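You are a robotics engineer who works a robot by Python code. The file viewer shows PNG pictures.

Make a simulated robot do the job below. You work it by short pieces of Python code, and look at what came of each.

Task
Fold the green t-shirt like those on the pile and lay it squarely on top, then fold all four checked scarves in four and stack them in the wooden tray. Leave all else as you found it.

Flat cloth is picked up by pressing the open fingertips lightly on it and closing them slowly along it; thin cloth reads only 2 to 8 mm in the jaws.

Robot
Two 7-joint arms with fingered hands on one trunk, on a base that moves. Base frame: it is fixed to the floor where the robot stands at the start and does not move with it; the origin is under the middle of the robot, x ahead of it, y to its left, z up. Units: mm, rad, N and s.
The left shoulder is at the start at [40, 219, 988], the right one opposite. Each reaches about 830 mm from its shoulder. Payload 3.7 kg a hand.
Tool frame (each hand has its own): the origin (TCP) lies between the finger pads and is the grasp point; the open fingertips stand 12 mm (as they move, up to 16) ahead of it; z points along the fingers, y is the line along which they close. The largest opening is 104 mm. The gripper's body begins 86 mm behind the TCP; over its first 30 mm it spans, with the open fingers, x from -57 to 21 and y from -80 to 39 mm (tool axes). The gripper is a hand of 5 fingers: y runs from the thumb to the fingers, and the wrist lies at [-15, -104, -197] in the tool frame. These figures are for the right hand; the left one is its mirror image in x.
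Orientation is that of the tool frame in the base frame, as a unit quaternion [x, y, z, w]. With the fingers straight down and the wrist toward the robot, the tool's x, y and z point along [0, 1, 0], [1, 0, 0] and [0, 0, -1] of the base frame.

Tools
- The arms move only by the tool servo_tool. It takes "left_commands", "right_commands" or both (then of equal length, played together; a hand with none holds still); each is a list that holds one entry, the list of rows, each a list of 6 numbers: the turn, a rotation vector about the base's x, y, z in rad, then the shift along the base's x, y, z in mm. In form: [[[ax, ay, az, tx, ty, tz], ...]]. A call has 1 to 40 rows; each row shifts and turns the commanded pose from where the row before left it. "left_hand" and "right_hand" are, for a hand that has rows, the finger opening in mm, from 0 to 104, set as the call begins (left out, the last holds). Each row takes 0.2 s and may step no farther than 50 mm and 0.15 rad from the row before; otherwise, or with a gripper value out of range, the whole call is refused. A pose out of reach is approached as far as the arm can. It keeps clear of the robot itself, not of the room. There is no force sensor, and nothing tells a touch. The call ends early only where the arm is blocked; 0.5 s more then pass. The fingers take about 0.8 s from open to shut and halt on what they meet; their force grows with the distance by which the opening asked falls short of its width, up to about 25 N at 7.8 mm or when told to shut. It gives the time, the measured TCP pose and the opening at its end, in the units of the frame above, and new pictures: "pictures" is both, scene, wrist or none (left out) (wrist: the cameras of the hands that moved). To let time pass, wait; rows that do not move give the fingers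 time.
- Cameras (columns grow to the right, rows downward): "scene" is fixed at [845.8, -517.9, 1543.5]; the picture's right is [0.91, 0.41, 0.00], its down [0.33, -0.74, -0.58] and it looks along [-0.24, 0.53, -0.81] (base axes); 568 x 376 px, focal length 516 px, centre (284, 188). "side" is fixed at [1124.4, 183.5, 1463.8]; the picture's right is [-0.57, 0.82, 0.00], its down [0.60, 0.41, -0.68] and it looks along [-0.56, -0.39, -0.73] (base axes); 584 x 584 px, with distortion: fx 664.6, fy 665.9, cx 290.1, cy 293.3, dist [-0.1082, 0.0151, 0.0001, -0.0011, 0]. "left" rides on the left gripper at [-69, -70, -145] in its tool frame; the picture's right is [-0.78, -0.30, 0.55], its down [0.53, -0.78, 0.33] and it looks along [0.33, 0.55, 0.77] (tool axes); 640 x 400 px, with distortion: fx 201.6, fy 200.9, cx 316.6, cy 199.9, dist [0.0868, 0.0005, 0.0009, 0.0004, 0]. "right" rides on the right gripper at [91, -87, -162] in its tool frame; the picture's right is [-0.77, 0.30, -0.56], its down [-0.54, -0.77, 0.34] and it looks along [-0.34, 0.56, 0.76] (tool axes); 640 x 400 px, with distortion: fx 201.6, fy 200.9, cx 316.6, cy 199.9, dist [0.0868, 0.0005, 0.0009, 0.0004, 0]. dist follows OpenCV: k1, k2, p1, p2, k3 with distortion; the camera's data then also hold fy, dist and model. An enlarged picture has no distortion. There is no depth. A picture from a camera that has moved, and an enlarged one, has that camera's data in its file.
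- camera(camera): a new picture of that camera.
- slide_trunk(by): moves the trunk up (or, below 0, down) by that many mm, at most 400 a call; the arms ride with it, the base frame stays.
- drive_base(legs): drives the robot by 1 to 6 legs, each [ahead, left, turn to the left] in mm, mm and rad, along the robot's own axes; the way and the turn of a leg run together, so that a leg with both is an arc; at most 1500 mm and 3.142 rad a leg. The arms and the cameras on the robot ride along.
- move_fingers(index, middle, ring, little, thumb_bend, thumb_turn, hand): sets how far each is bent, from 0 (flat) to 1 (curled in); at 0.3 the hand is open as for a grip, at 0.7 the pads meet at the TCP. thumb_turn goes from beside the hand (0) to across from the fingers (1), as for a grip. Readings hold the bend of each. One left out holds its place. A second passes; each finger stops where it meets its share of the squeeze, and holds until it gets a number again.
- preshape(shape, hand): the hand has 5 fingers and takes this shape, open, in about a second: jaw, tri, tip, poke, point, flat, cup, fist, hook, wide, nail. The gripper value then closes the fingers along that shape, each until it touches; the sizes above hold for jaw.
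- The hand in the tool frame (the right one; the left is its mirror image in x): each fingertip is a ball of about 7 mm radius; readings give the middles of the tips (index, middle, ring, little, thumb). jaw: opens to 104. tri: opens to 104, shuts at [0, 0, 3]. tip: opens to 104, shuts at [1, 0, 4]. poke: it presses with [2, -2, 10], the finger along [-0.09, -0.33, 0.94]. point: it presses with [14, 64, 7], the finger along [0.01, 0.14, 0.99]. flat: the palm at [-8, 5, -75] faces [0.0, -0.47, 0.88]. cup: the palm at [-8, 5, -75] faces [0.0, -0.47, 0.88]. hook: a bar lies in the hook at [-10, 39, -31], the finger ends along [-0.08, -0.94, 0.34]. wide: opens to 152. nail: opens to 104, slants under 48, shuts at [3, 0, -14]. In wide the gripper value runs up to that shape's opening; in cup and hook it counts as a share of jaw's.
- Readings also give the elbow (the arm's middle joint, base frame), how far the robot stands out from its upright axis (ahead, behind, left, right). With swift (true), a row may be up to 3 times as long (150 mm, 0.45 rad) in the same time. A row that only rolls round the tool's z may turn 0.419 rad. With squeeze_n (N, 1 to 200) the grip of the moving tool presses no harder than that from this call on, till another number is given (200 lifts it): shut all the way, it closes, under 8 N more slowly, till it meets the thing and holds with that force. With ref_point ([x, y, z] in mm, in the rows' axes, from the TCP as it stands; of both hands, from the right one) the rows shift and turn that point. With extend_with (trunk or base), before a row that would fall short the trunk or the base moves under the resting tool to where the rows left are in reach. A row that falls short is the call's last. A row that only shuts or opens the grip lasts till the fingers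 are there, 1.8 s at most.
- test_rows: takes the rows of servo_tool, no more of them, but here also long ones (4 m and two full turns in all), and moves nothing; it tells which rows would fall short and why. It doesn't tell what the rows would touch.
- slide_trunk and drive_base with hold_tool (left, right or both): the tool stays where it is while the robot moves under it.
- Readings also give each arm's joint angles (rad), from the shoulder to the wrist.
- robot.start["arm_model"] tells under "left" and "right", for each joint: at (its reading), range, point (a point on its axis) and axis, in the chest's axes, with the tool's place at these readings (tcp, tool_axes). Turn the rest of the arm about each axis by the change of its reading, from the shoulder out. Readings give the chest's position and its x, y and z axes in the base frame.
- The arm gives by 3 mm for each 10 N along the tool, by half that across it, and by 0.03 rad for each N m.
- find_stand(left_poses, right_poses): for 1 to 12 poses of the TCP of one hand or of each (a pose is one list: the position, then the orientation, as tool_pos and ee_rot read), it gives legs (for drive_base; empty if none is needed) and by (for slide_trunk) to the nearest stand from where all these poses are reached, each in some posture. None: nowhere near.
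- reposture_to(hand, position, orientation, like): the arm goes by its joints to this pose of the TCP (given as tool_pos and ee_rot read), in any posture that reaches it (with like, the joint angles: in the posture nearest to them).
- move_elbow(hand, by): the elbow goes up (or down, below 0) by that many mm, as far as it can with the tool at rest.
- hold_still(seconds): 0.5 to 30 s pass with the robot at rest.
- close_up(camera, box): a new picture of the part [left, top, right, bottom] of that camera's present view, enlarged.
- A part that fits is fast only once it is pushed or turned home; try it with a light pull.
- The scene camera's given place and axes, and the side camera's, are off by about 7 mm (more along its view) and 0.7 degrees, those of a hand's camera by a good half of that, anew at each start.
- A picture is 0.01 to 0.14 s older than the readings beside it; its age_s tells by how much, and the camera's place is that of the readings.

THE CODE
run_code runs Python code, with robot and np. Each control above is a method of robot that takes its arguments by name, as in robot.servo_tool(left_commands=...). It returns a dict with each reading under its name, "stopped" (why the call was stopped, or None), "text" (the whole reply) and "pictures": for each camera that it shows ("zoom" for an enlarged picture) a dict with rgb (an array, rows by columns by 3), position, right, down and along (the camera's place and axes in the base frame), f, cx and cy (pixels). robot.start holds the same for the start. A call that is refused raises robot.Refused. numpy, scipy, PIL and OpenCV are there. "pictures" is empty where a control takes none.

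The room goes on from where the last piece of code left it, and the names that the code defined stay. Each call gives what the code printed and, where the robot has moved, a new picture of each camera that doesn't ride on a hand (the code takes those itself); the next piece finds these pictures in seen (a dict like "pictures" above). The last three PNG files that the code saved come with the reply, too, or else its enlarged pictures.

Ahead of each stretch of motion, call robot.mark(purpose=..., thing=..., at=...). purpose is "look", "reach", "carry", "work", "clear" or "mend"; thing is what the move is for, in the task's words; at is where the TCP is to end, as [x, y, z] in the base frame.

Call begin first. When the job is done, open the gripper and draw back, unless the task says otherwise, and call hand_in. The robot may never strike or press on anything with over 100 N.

Request:
begin()

```text
The code runs in /workdir/runs/start0.
t: 0.0
left_tool_pos: [588.3, 120.6, 946.2]
left_ee_rot: [0.708, 0.706, 0.001, -0.004]
left_grip_width: 103.5
left_shape: jaw
left_bend: [0.3, 0.3, 0.3, 0.3, 0.3, 0.97]
left_fingertips: [[-6.0, 57.9, 3.2], [10.6, 59.4, 2.9], [27.9, 59.8, -0.1], [42.5, 57.3, -18.4], [0.8, -59.3, 2.2]]
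left_joint angles: [1.326, 0.227, -0.579, 1.482, 0.553, -1.946, 0.574]
left_elbow: [346.0, 280.0, 929.1]
right_tool_pos: [444.9, -290.4, 949.8]
right_ee_rot: [0.708, 0.706, -0.002, -0.004]
right_grip_width: 103.5
right_shape: jaw
right_bend: [0.3, 0.3, 0.3, 0.3, 0.3, 0.97]
right_fingertips: [[5.4, 58.8, 2.9], [-10.9, 58.7, 4.3], [-28.2, 59.0, 0.1], [-43.2, 56.9, -18.8], [-0.1, -58.9, 1.4]]
right_joint angles: [-0.195, 2.229, 0.424, 2.049, 1.765, -0.934, 0.824]
right_elbow: [97.1, -464.8, 1181.0]
trunk travel left (down, up): [-225.0, 246.0]
robot x, y, heading: [3.1, 1.6, 0.001]
stands out: [670.0, 430.0, 350.0, 550.0]
chest position: [1.4, -1.1, 987.6]
chest axes: [[1.0, 0.0, -0.0014], [0.0, 1.0, 0.001], [0.0014, -0.001, 1.0]]
at 0 s; pictures: scene, side
```

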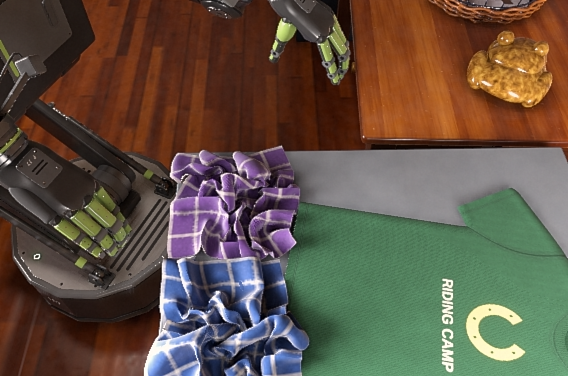

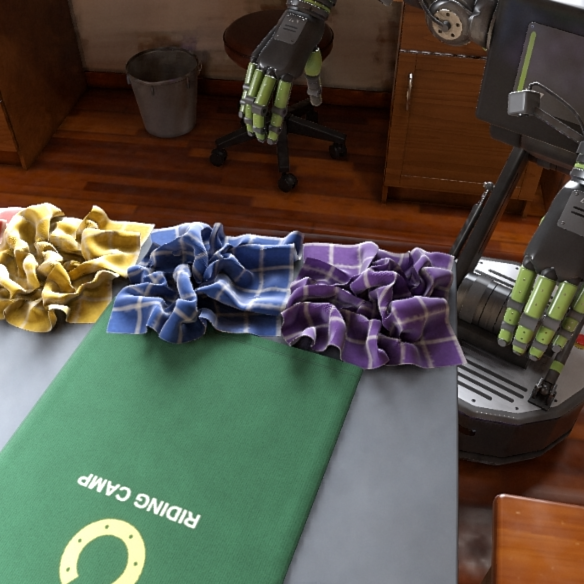

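```python
import os, json
print(os.getcwd(), os.listdir('.'))
print({k:(v if k not in('pictures','text') else None) for k,v in robot.start.items()})
from PIL import Image
def sv(p,name,scale=1):
    im=Image.fromarray(np.asarray(p['rgb']).astype(np.uint8))
    if scale!=1: im=im.resize((int(im.width*scale),int(im.height*scale)),Image.LANCZOS)
    im.save(name)
for c in ['left','right']:
    r=robot.camera(camera=c)
    p=r['pictures'][c]
    print({k:v for k,v in p.items() if k!='rgb'})
    sv(p,c+'.png',2)
```

```text
/workdir/runs/start0 ['now.json', '.link', '.new', '.mark', '.shown', 'printed.txt', 'pics']
{'stopped': None, 'text': None, 't': 0.0, 'left_tool_pos': [588.3, 120.6, 946.2], 'left_ee_rot': [0.708, 0.706, 0.001, -0.004], 'left_grip_width': 103.5, 'left_shape': 'jaw', 'left_bend': [0.3, 0.3, 0.3, 0.3, 0.3, 0.97], 'left_fingertips': [[-6.0, 57.9, 3.2], [10.6, 59.4, 2.9], [27.9, 59.8, -0.1], [42.5, 57.3, -18.4], [0.8, -59.3, 2.2]], 'left_joint angles': [1.326, 0.227, -0.579, 1.482, 0.553, -1.946, 0.574], 'left_elbow': [346.0, 280.0, 929.1], 'right_tool_pos': [444.9, -290.4, 949.8], 'right_ee_rot': [0.708, 0.706, -0.002, -0.004], 'right_grip_width': 103.5, 'right_shape': 'jaw', 'right_bend': [0.3, 0.3, 0.3, 0.3, 0.3, 0.97], 'right_fingertips': [[5.4, 58.8, 2.9], [-10.9, 58.7, 4.3], [-28.2, 59.0, 0.1], [-43.2, 56.9, -18.8], [-0.1, -58.9, 1.4]], 'right_joint angles': [-0.195, 2.229, 0.424, 2.049, 1.765, -0.934, 0.824], 'right_elbow': [97.1, -464.8, 1181.0], 'trunk travel left (down, up)': [-225.0, 246.0], 'robot x, y, heading': [3.1, 1.6, 0.001], 'stands out': [670.0, 430.0, 350.0, 550.0], 'chest position': [1.4, -1.1, 987.6], 'chest axes': [[1.0, 0.0, -0.0014], [0.0, 1.0, 0.001], [0.0014, -0.001, 1.0]], 'pictures': None, 'arm_model': {'left': {'at': [1.32732,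 0.22707, -0.57927, 1.48196, 0.55327, -1.94587, 0.57386], 'range': [[-1.15192, 2.96706], [-0.40143, 2.56563], [-2.56563, 2.56563], [0.03491, 2.51327], [-2.86234, 2.86234], [-2.00713, 2.00713], [-3.00197, 3.00197]], 'point': [[38.6, 151.6, 0.5], [38.6, 220.2, 0.4], [128.6, 241.6, -21.8], [345.1, 280.9, -58.1], [401.1, 238.4, 7.0], [481.3, 136.8, 158.3], [514.4, 137.0, 114.3]], 'axis': [[0.0, -1.0, 0.001], [0.2397, 0.001, 0.9708], [-0.9459, -0.2249, 0.2338], [0.0517, -0.8159, -0.5758], [-0.4029, 0.5106, -0.7596], [-0.4362, -0.8367, -0.331], [-0.601, -0.0029, 0.7992]], 'slides': [False, False, False, False, False, False, False], 'tcp': [585.5, 122.6, -39.2], 'tool_axes': [[0.0027, 1.0, 0.0057], [1.0, -0.0027, -0.001], [-0.001, 0.0057, -1.0]]}, 'right': {'at': [-0.1953, 2.22861, 0.42412, 2.04989, 1.76366, -0.93445, 0.82362], 'range': [[-1.15192, 2.96706], [-0.40143, 2.56563], [-2.56563, 2.56563], [0.03491, 2.51327], [-2.86234, 2.86234], [-2.00713, 2.00713], [-3.00197, 3.00197]], 'point': [[38.6, -149.6, 0.8], [38.6, -218.1, 0.9], [49.8, -293.4, 58.0], [95.2, -463.9, 194.3], [180.6, -420.5, 192.3], [338.9, -303.5, 162.5], [371.7, -303.6, 118.4]], 'axis': [[0.0, -1.0, 0.001], [-0.9812, 0.0002, 0.1928], [0.1178, -0.7908, 0.6007], [-0.2647, 0.558, 0.7865], [0.7951, 0.5878, -0.1495], [0.5864, -0.6819, 0.4373], [0.5972, -0.0008, -0.8021]], 'slides': [False, False, False, False, False, False, False], 'tcp': [442.2, -288.6, -35.3], 'tool_axes': [[0.003, 1.0, 0.0012], [1.0, -0.003, -0.0057], [-0.0057, 0.0012, -1.0]]}}}
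{'position': array([ 517.3,   51.2, 1090.9]), 'right': array([-0.3007, -0.7748, -0.556 ]), 'down': array([-0.7783,  0.5364, -0.3264]), 'along': array([ 0.5511,  0.3346, -0.7643]), 'f': 201.6, 'cx': 316.6, 'cy': 199.9, 'fy': 200.9, 'dist': array([0.0868, 0.0005, 0.0009, 0.0004, 0.    ]), 'model': 'radial', 'age_s': 0.03}
{'position': array([ 360.2, -199.4, 1113.1]), 'right': array([ 0.2978, -0.7758,  0.5563]), 'down': array([-0.7767, -0.5358, -0.3312]), 'along': array([ 0.5551, -0.3335, -0.7621]), 'f': 201.6, 'cx': 316.6, 'cy': 199.9, 'fy': 200.9, 'dist': array([0.0868, 0.0005, 0.0009, 0.0004, 0.    ]), 'model': 'radial', 'age_s': 0.039}
at 0 s; pictures: left.png, right.png
```

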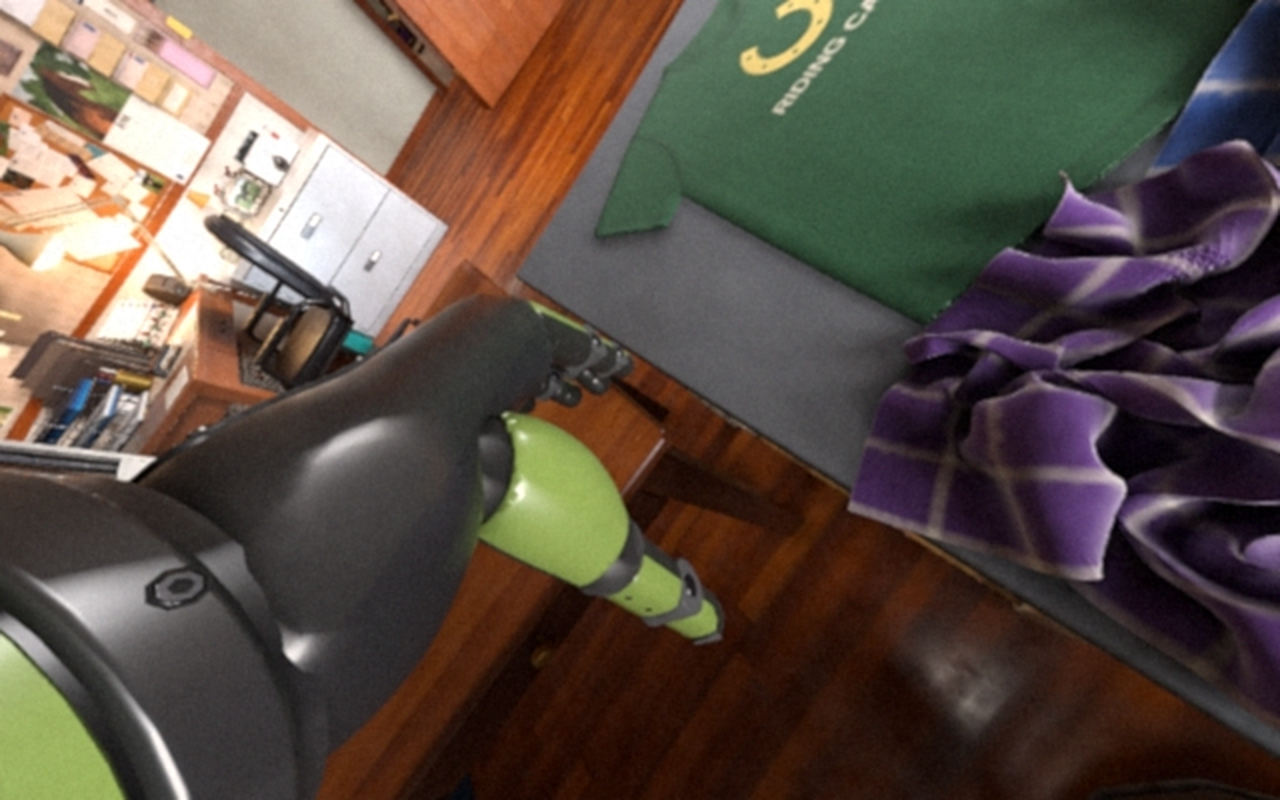

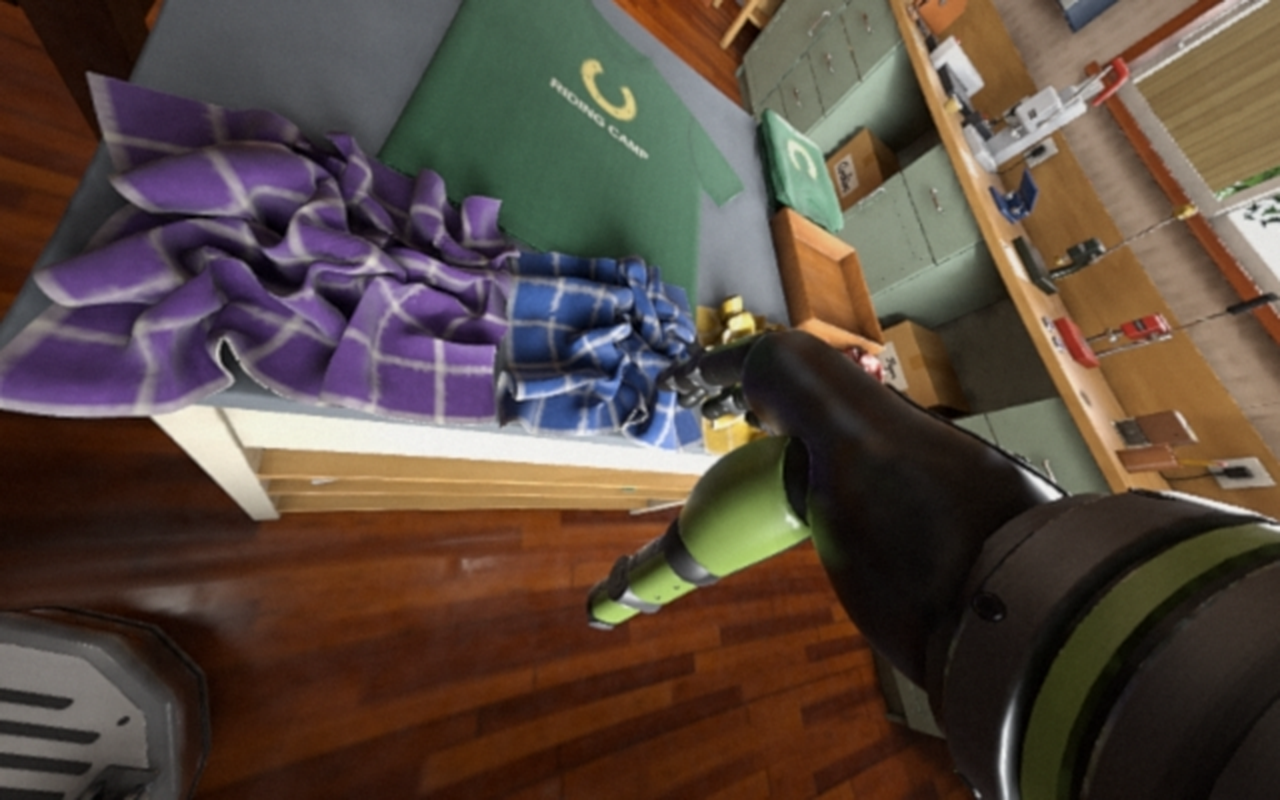

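```python
import cv2
def cam(c):
    return robot.camera(camera=c)['pictures'][c]
def zoom(c,box):
    r=robot.close_up(camera=c,box=list(box))
    return list(r['pictures'].values())[0]
def Rm(p): return np.array([p['right'],p['down'],p['along']],float)
def Km(p): return np.array([[p['f'],0,p['cx']],[0,p.get('fy',p['f']) or p['f'],p['cy']],[0,0,1]],float)
def Dm(p):
    d=p.get('dist',None)
    return np.zeros(5) if d is None else np.array(d,float)
def ray(p,uv):
    n=cv2.undistortPointsIter(np.array(uv,float).reshape(-1,1,2),Km(p),Dm(p),None,None,(cv2.TERM_CRITERIA_COUNT|cv2.TERM_CRITERIA_EPS,100,1e-9)).reshape(-1,2)
    d=np.c_[n,np.ones(len(n))]@Rm(p)
    return d/np.linalg.norm(d,axis=1)[:,None]
def onz(p,uv,z):
    d=ray(p,uv); o=np.array(p['position'],float)
    return o+d*((z-o[2])/d[:,2])[:,None]
def proj(p,P):
    P=np.array(P,float).reshape(-1,3)
    c=(P-np.array(p['position'],float))@Rm(p).T
    x=c[:,0]/c[:,2]; y=c[:,1]/c[:,2]
    k1,k2,p1,p2,k3=Dm(p); r2=x*x+y*y; g=1+k1*r2+k2*r2**2+k3*r2**3
    xd=x*g+2*p1*x*y+p2*(r2+2*x*x); yd=y*g+p1*(r2+2*y*y)+2*p2*x*y
    K=Km(p)
    uv=np.c_[K[0,0]*xd+K[0,2],K[1,1]*yd+K[1,2]]
    uv[c[:,2]<=1]=-1e4
    return uv
def tri(obs):
    A=np.zeros((3,3));b=np.zeros(3);L=[]
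    for p,uv in obs:
        d=ray(p,uv)[0];o=np.array(p['position'],float);M=np.eye(3)-np.outer(d,d);A+=M;b+=M@o;L.append((M,o))
    X=np.linalg.solve(A,b)
    return X.round(1),[round(float(np.linalg.norm(M@(X-o))),1) for M,o in L]
S0=cam('scene');D0=cam('side');L0=cam('left');R0=cam('right')
sv(S0,'scene.png',2.5);sv(D0,'side.png',2)
z=zoom('right',[360,40,480,200]);sv(z,'z.png');print(z['rgb'].shape,{k:v for k,v in z.items() if k!='rgb'})
ZR0=z
```

```text
(397, 640, 3) {'position': array([ 360.2, -199.4, 1113.1]), 'right': array([ 0.2978, -0.7758,  0.5563]), 'down': array([-0.7767, -0.5358, -0.3312]), 'along': array([ 0.5551, -0.3335, -0.7621]), 'f': 523.9, 'cx': 64.6, 'cy': 396.5, 'age_s': 0.039}
at 0 s; pictures: scene.png, side.png, z.png
```

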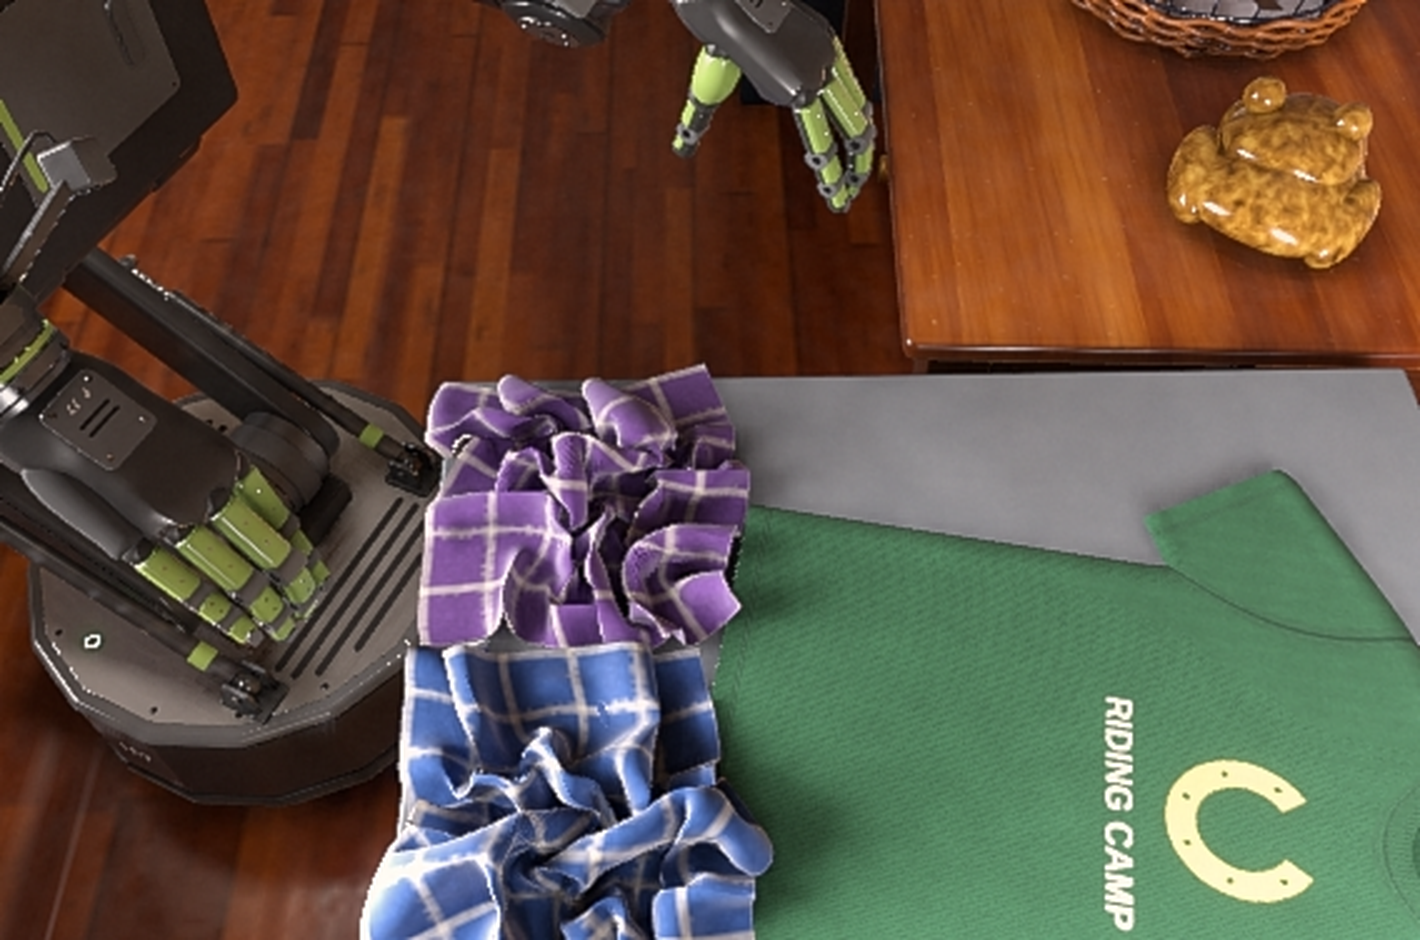

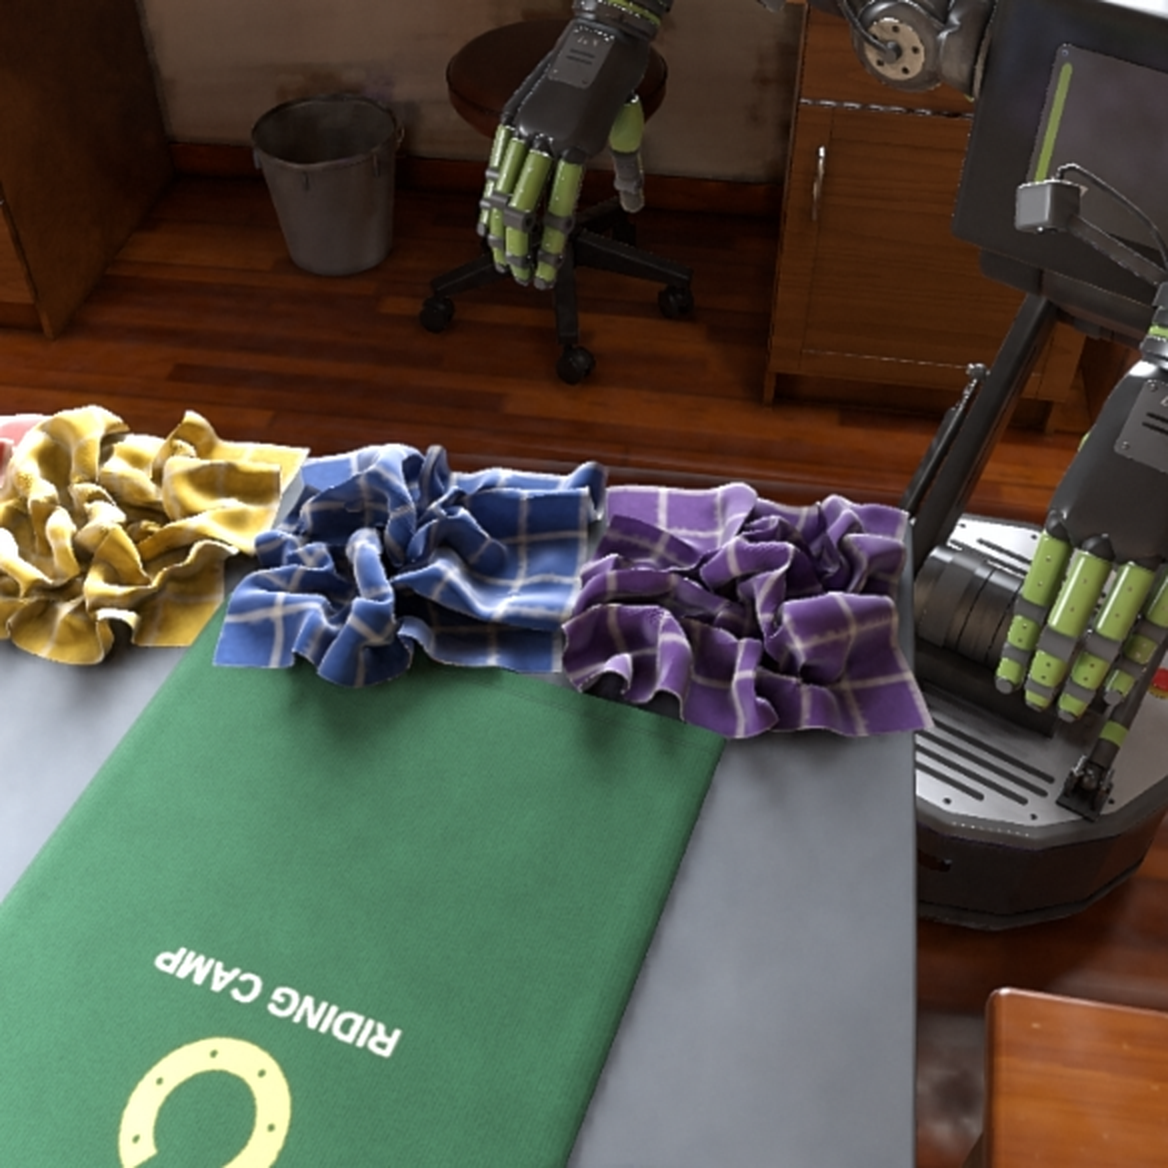

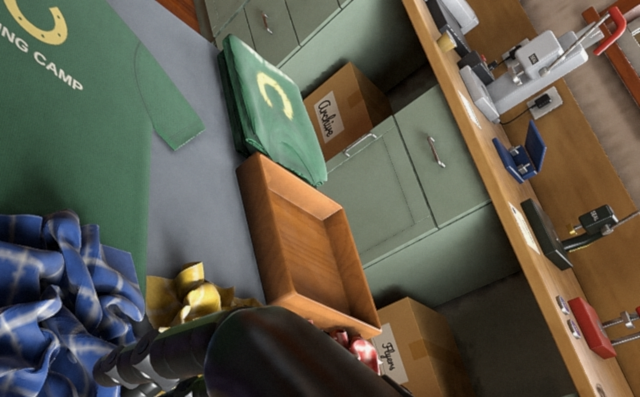

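```python
ZS=zoom('scene',[420,260,568,376]);sv(ZS,'a.png',1.5)
ZD=zoom('side',[40,460,220,584]);sv(ZD,'b.png',1.5)
ZP=zoom('right',[370,45,435,125]);sv(ZP,'c.png',2)
for z in (ZS,ZD,ZP):print(z['rgb'].shape,z['f'],z['cx'],z['cy'])
```

```text
(376, 568, 3) 1674.3 -352.6 -233.4
(584, 584, 3) 2059.3 802.7 -378.0
(397, 640, 3) 1059.8 -113.0 777.7
at 0 s; pictures: a.png, b.png, c.png
```

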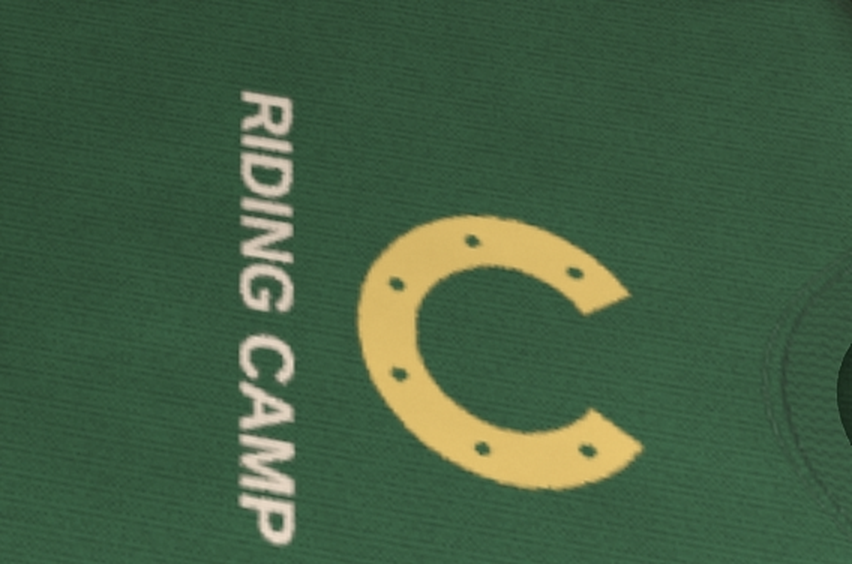

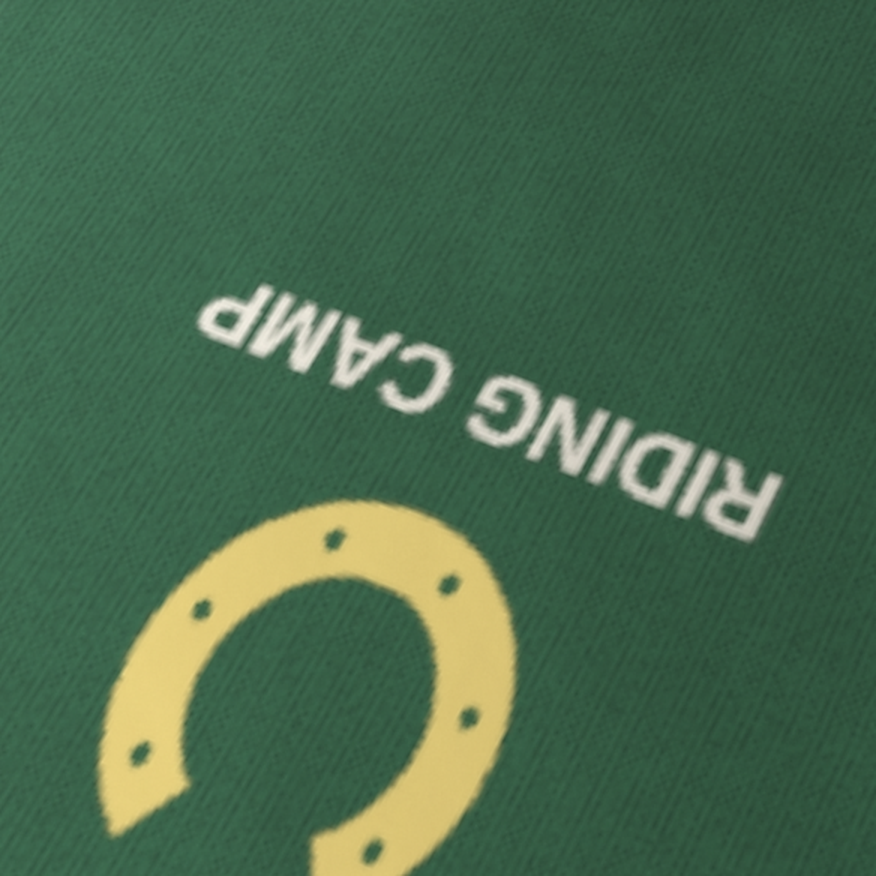

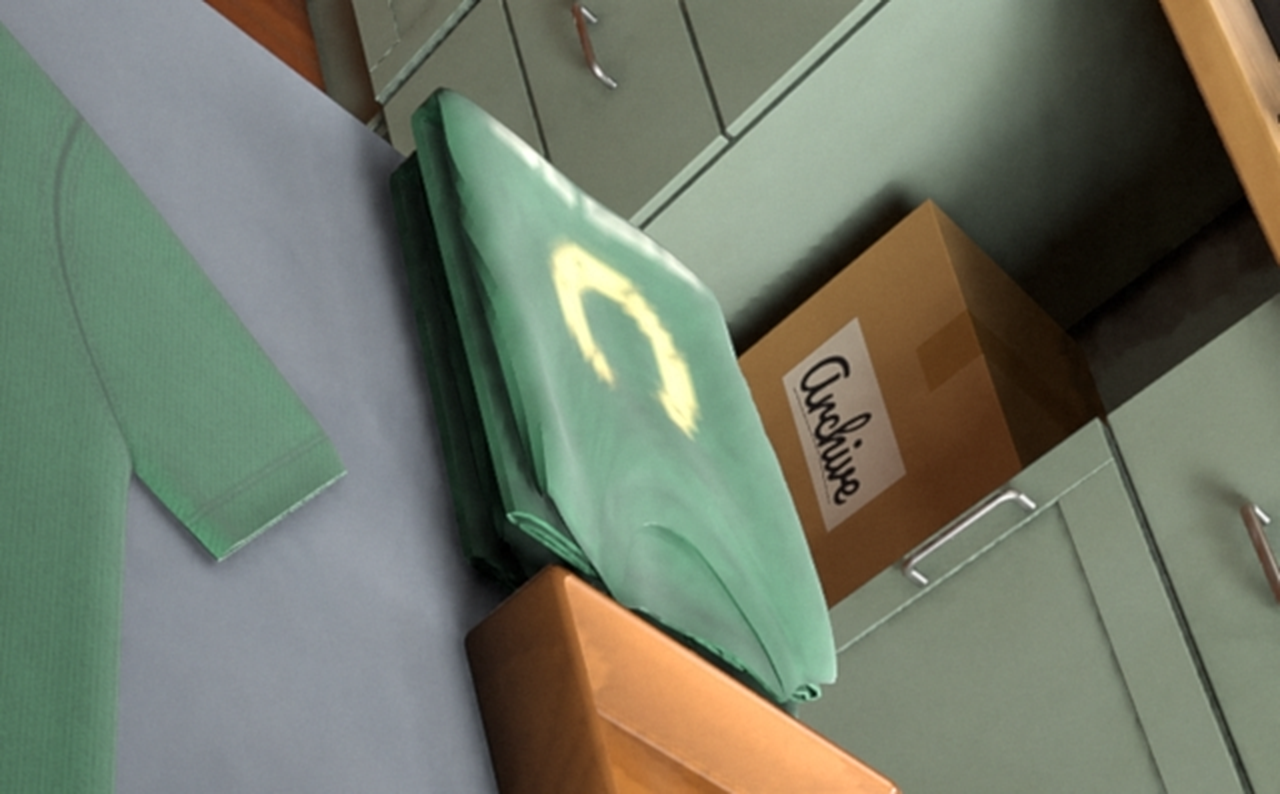

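```python
s=np.array([(575,273),(472,241),(397,284),(400,374),(483,448),(588,451),(243,92),(643,447)])/1.5
d=np.array([(373,852),(470,718),(449,585),(335,540),(202,610),(140,753),(783,478),(113,836)])/1.5
DOTS=[]
for a,b in zip(s,d):
    r=tri([(ZS,a),(ZD,b)]);print(r);DOTS.append(r[0])
ZR=zoom('right',[260,15,340,90]);sv(ZR,'a.png',2)
ZL=zoom('left',[350,0,440,70]);sv(ZL,'b.png',2)
```

```text
(array([1039.7,  -94.8,  776.3]), [4.1, 4.1])
(array([1007.5,  -97.4,  776.6]), [4.1, 4.1])
(array([ 988.5, -121.9,  777.1]), [4.0, 4.0])
(array([ 995.6, -150.7,  776.9]), [3.9, 3.9])
(array([1023.9, -163.6,  776.8]), [3.7, 3.7])
(array([1053.4, -151.3,  776.4]), [3.7, 3.7])
(array([927.1, -75.9, 777.7]), [4.6, 4.6])
(array([1068.6, -143. ,  776. ]), [3.7, 3.7])
at 0 s; pictures: a.png, b.png
```

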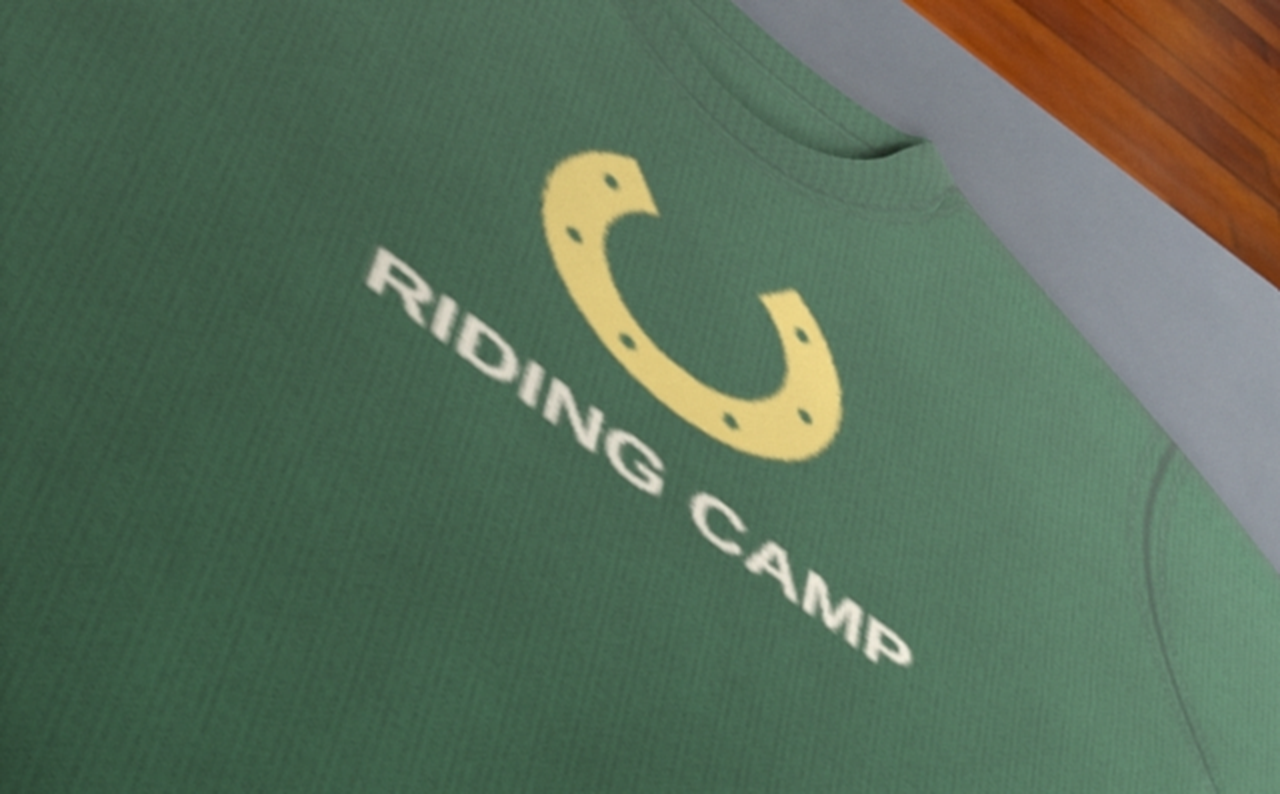

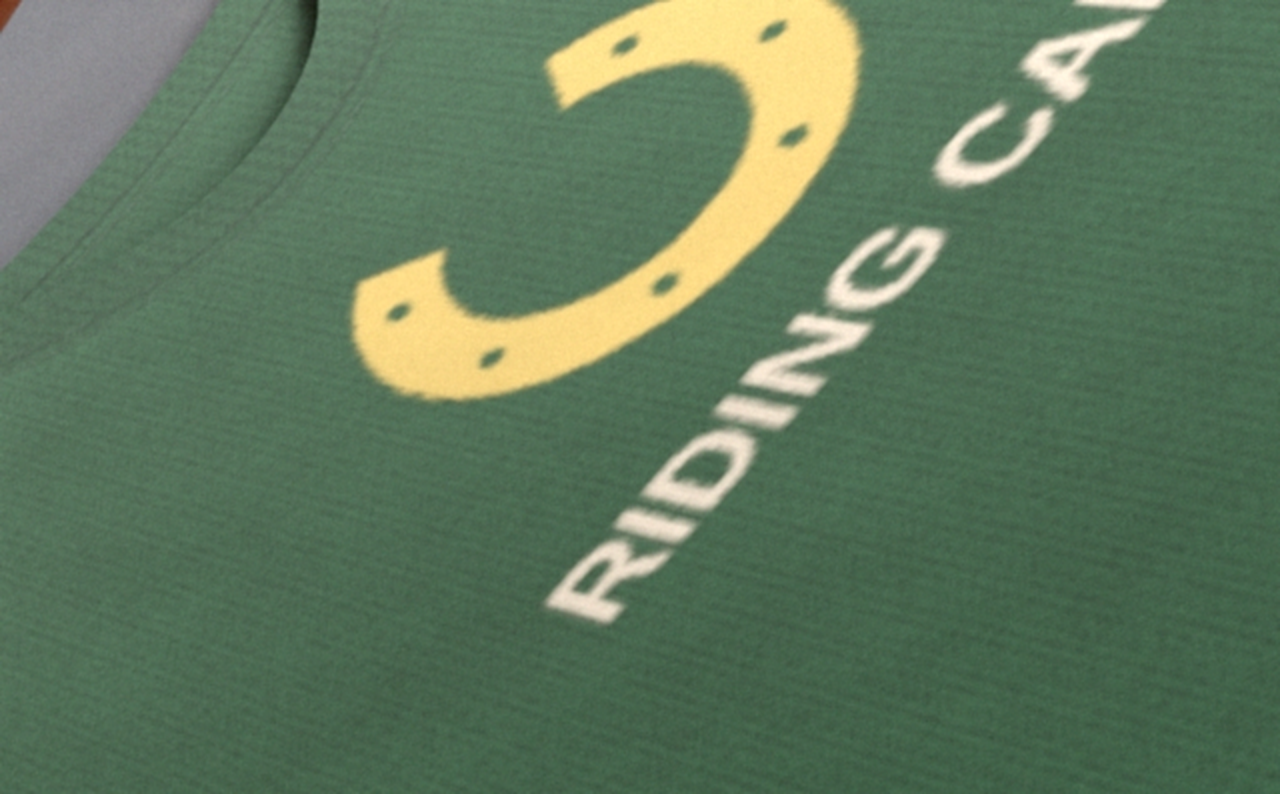

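```python
r_=np.array([(611,180),(574,234),(628,342),(731,421),(805,415),(801,334)])/2
l_=np.array([(399,312),(492,357),(665,284),(793,136),(773,30),(625,45)])/2
for i in range(6):
    print(tri([(ZR,r_[i]),(ZL,l_[i])]),tri([(ZS,s[i]),(ZD,d[i]),(ZR,r_[i]),(ZL,l_[i])]))
def ortho(p,z,x0,x1,y0,y1,res=2.0,T=None):
    # picture: up = +x, left = +y ; T: (origin2, angle)
    xs=np.arange(x1,x0,-res);ys=np.arange(y1,y0,-res)
    X,Y=np.meshgrid(xs,ys,indexing='ij')
    P=np.c_[X.ravel(),Y.ravel(),np.full(X.size,z)]
    if T is not None: P=T(P)
    uv=proj(p,P).astype(np.float32)
    im=cv2.remap(np.asarray(p['rgb']).astype(np.uint8),uv[:,0].reshape(X.shape),uv[:,1].reshape(X.shape),cv2.INTER_CUBIC)
    return im
def grid(im,x0,x1,y0,y1,res,step=100):
    im=im.copy();ov=im.copy()
    for x in np.arange(np.ceil(x0/step)*step,x1+1,step):
        r=int(round((x1-x)/res));cv2.line(ov,(0,r),(im.shape[1],r),(255,255,0),1)
    for y in np.arange(np.ceil(y0/step)*step,y1+1,step):
        c=int(round((y1-y)/res));cv2.line(ov,(c,0),(c,im.shape[0]),(255,255,0),1)
    im=cv2.addWeighted(im,0.7,ov,0.3,0)
    for x in np.arange(np.ceil(x0/step)*step,x1+1,step):
        r=int(round((x1-x)/res));cv2.putText(im,str(int(x)),(2,r-2),0,0.45,(0,255,255),1)
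    for y in np.arange(np.ceil(y0/step)*step,y1+1,step):
        c=int(round((y1-y)/res));cv2.putText(im,str(int(y)),(c+2,12),0,0.45,(0,255,255),1)
    return im
B=(100,1700,-1400,500)
for n,p in [('a',R0),('b',D0),('c',L0)]:
    Image.fromarray(grid(ortho(p,775,*B,res=1.6),*B,1.6)).save(n+'.png')
```

```text
(array([1058.7,  -99.8,  771.7]), [3.3, 3.3]) (array([1040.5,  -97. ,  780.2]), [2.4, 6.5, 7.1, 2.9])
(array([1025. , -102.7,  772.1]), [3.2, 3.2]) (array([1008.4,  -99.7,  780.3]), [2.5, 6.6, 7.0, 2.7])
(array([1005.7, -128. ,  771.9]), [3.2, 3.2]) (array([ 989.4, -124.2,  780.3]), [2.3, 6.4, 7.1, 2.8])
(array([1013.3, -157.6,  771.8]), [3.2, 3.2]) (array([ 996.5, -153. ,  780.3]), [2.3, 6.4, 7.2, 2.9])
(array([1042.4, -170.6,  771.8]), [3.2, 3.2]) (array([1024.6, -165.7,  780.3]), [2.0, 6.1, 7.2, 3.0])
(array([1073.5, -157.5,  771.4]), [3.1, 3.1]) (array([1054.1, -153.1,  780.1]), [2.1, 6.1, 7.0, 3.2])
at 0 s; pictures: a.png, b.png, c.png
```

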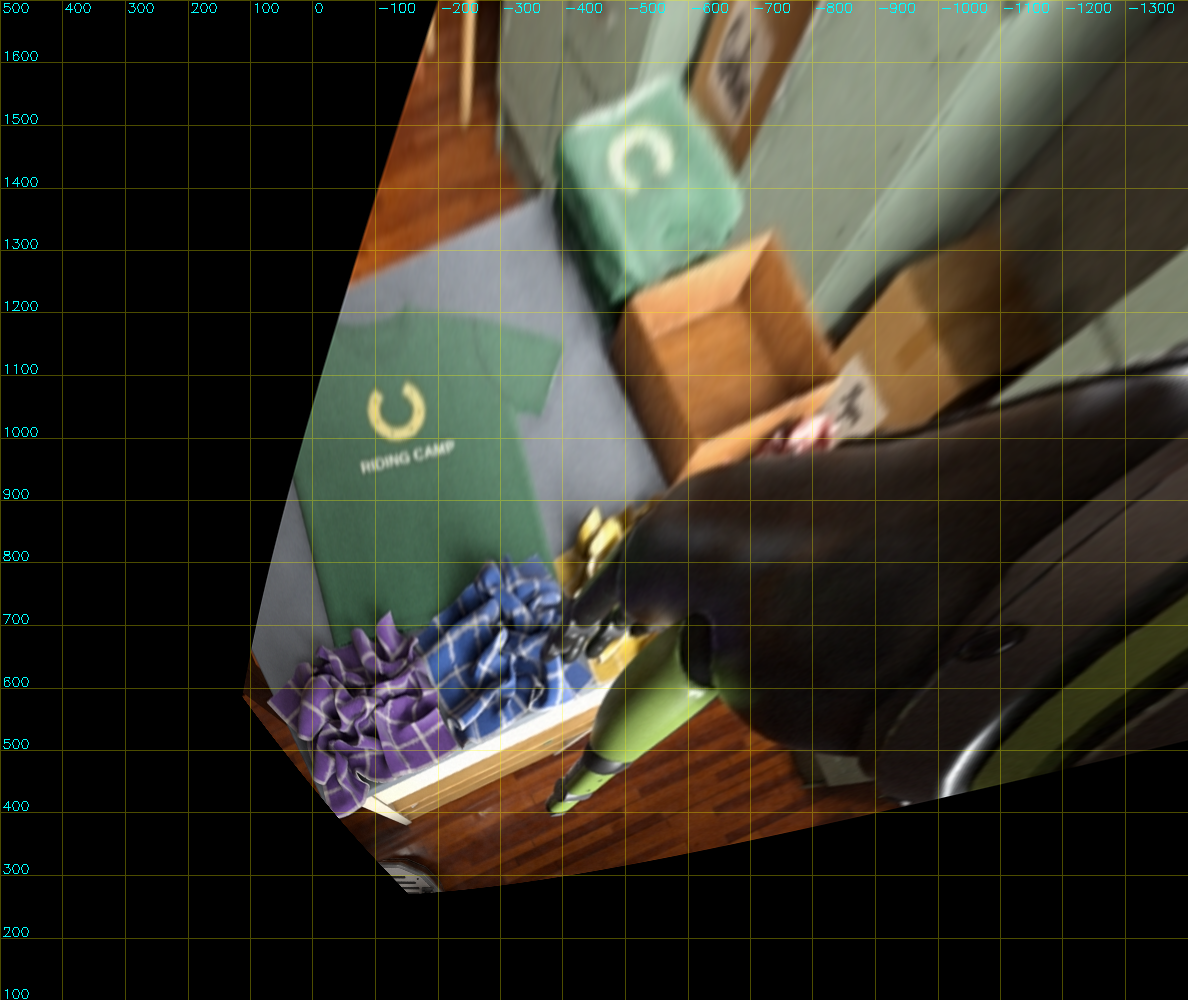

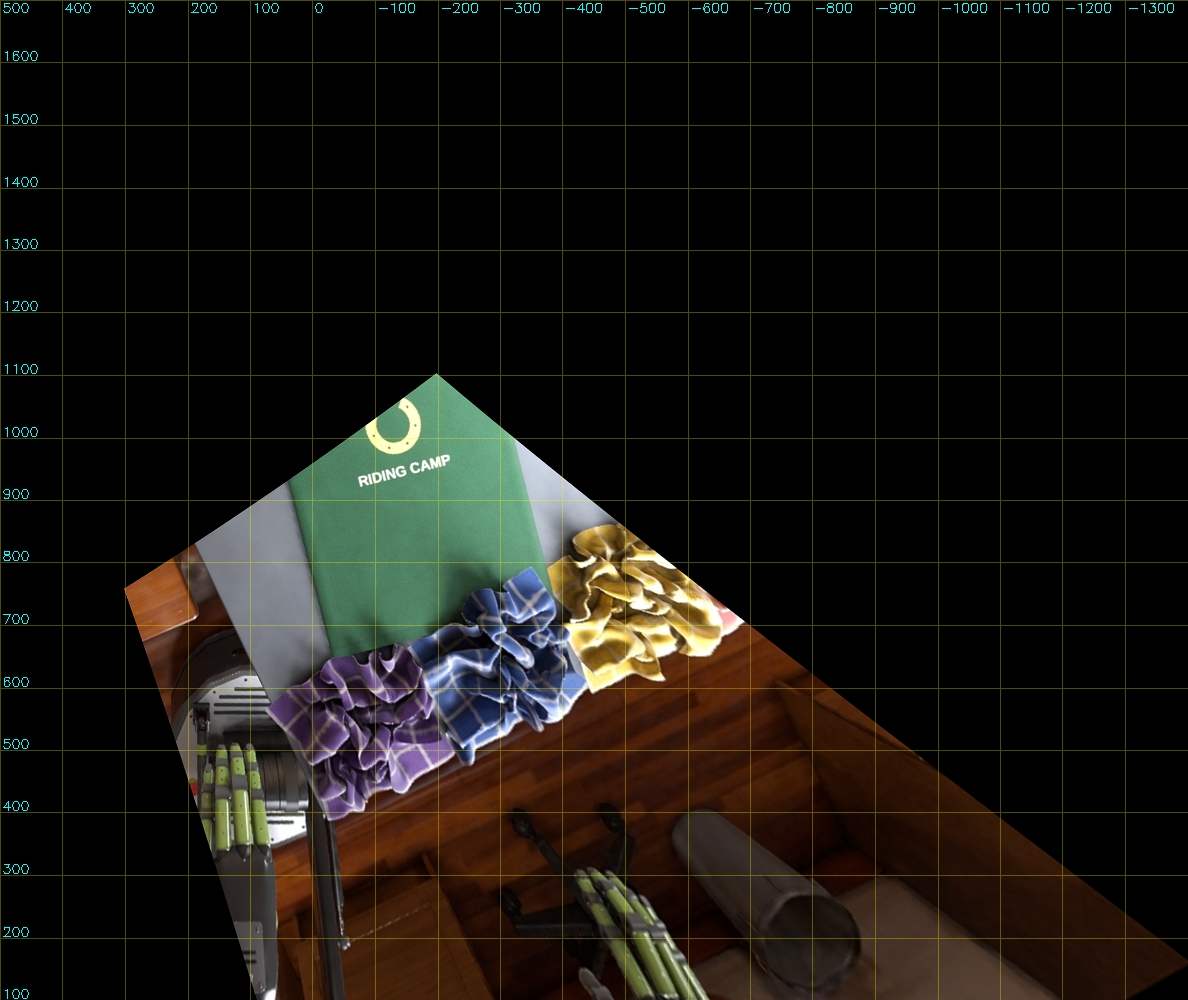

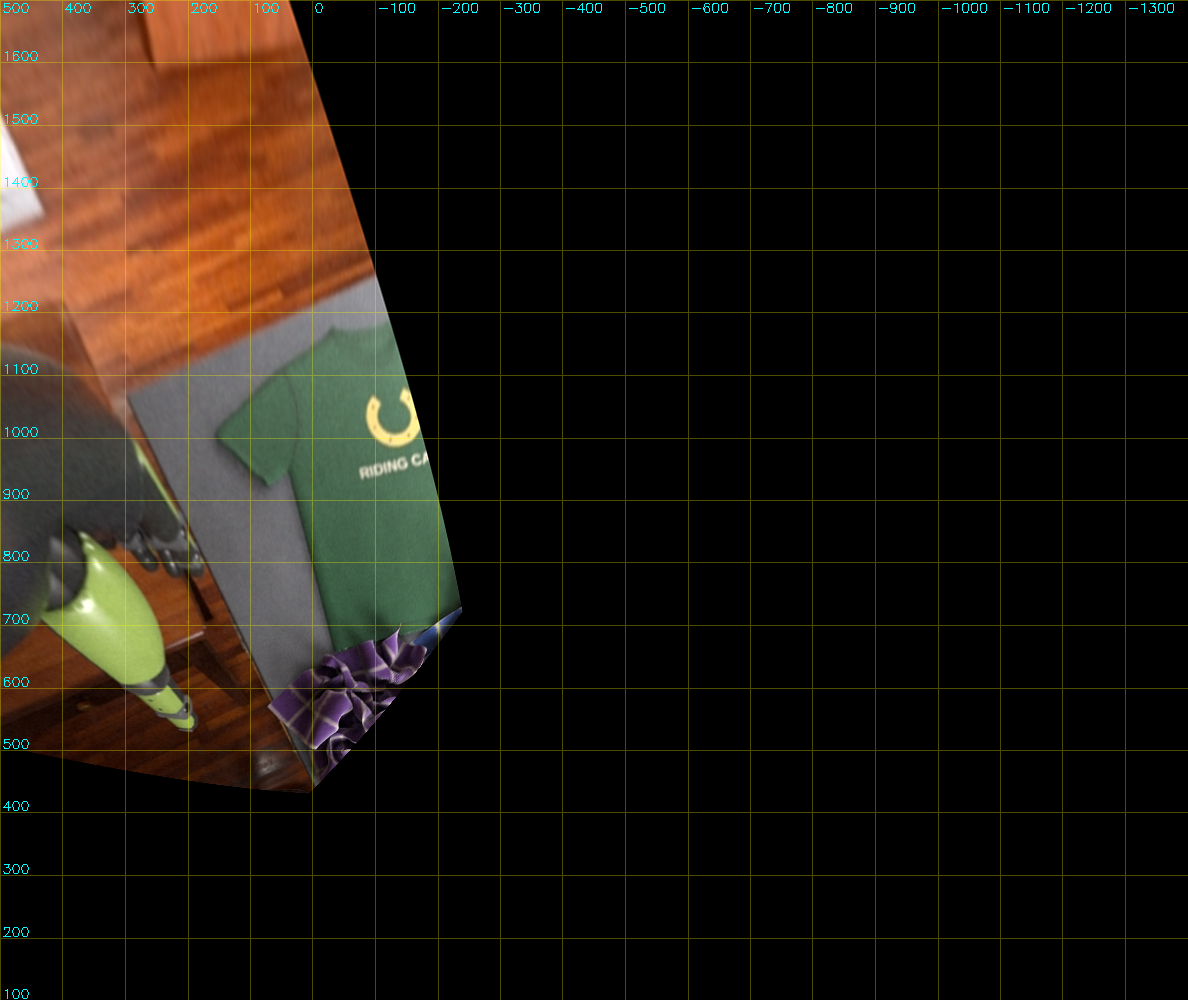

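```python
import time
z=zoom('right',[40,170,380,300]);sv(z,'a.png',2);ZF=z
z=zoom('left',[0,0,330,260]);sv(z,'b.png',2);ZLR=z
z=zoom('right',[340,0,640,330]);sv(z,'c.png',2);ZRR=z
```

```text
at 0 s; pictures: a.png, b.png, c.png
```

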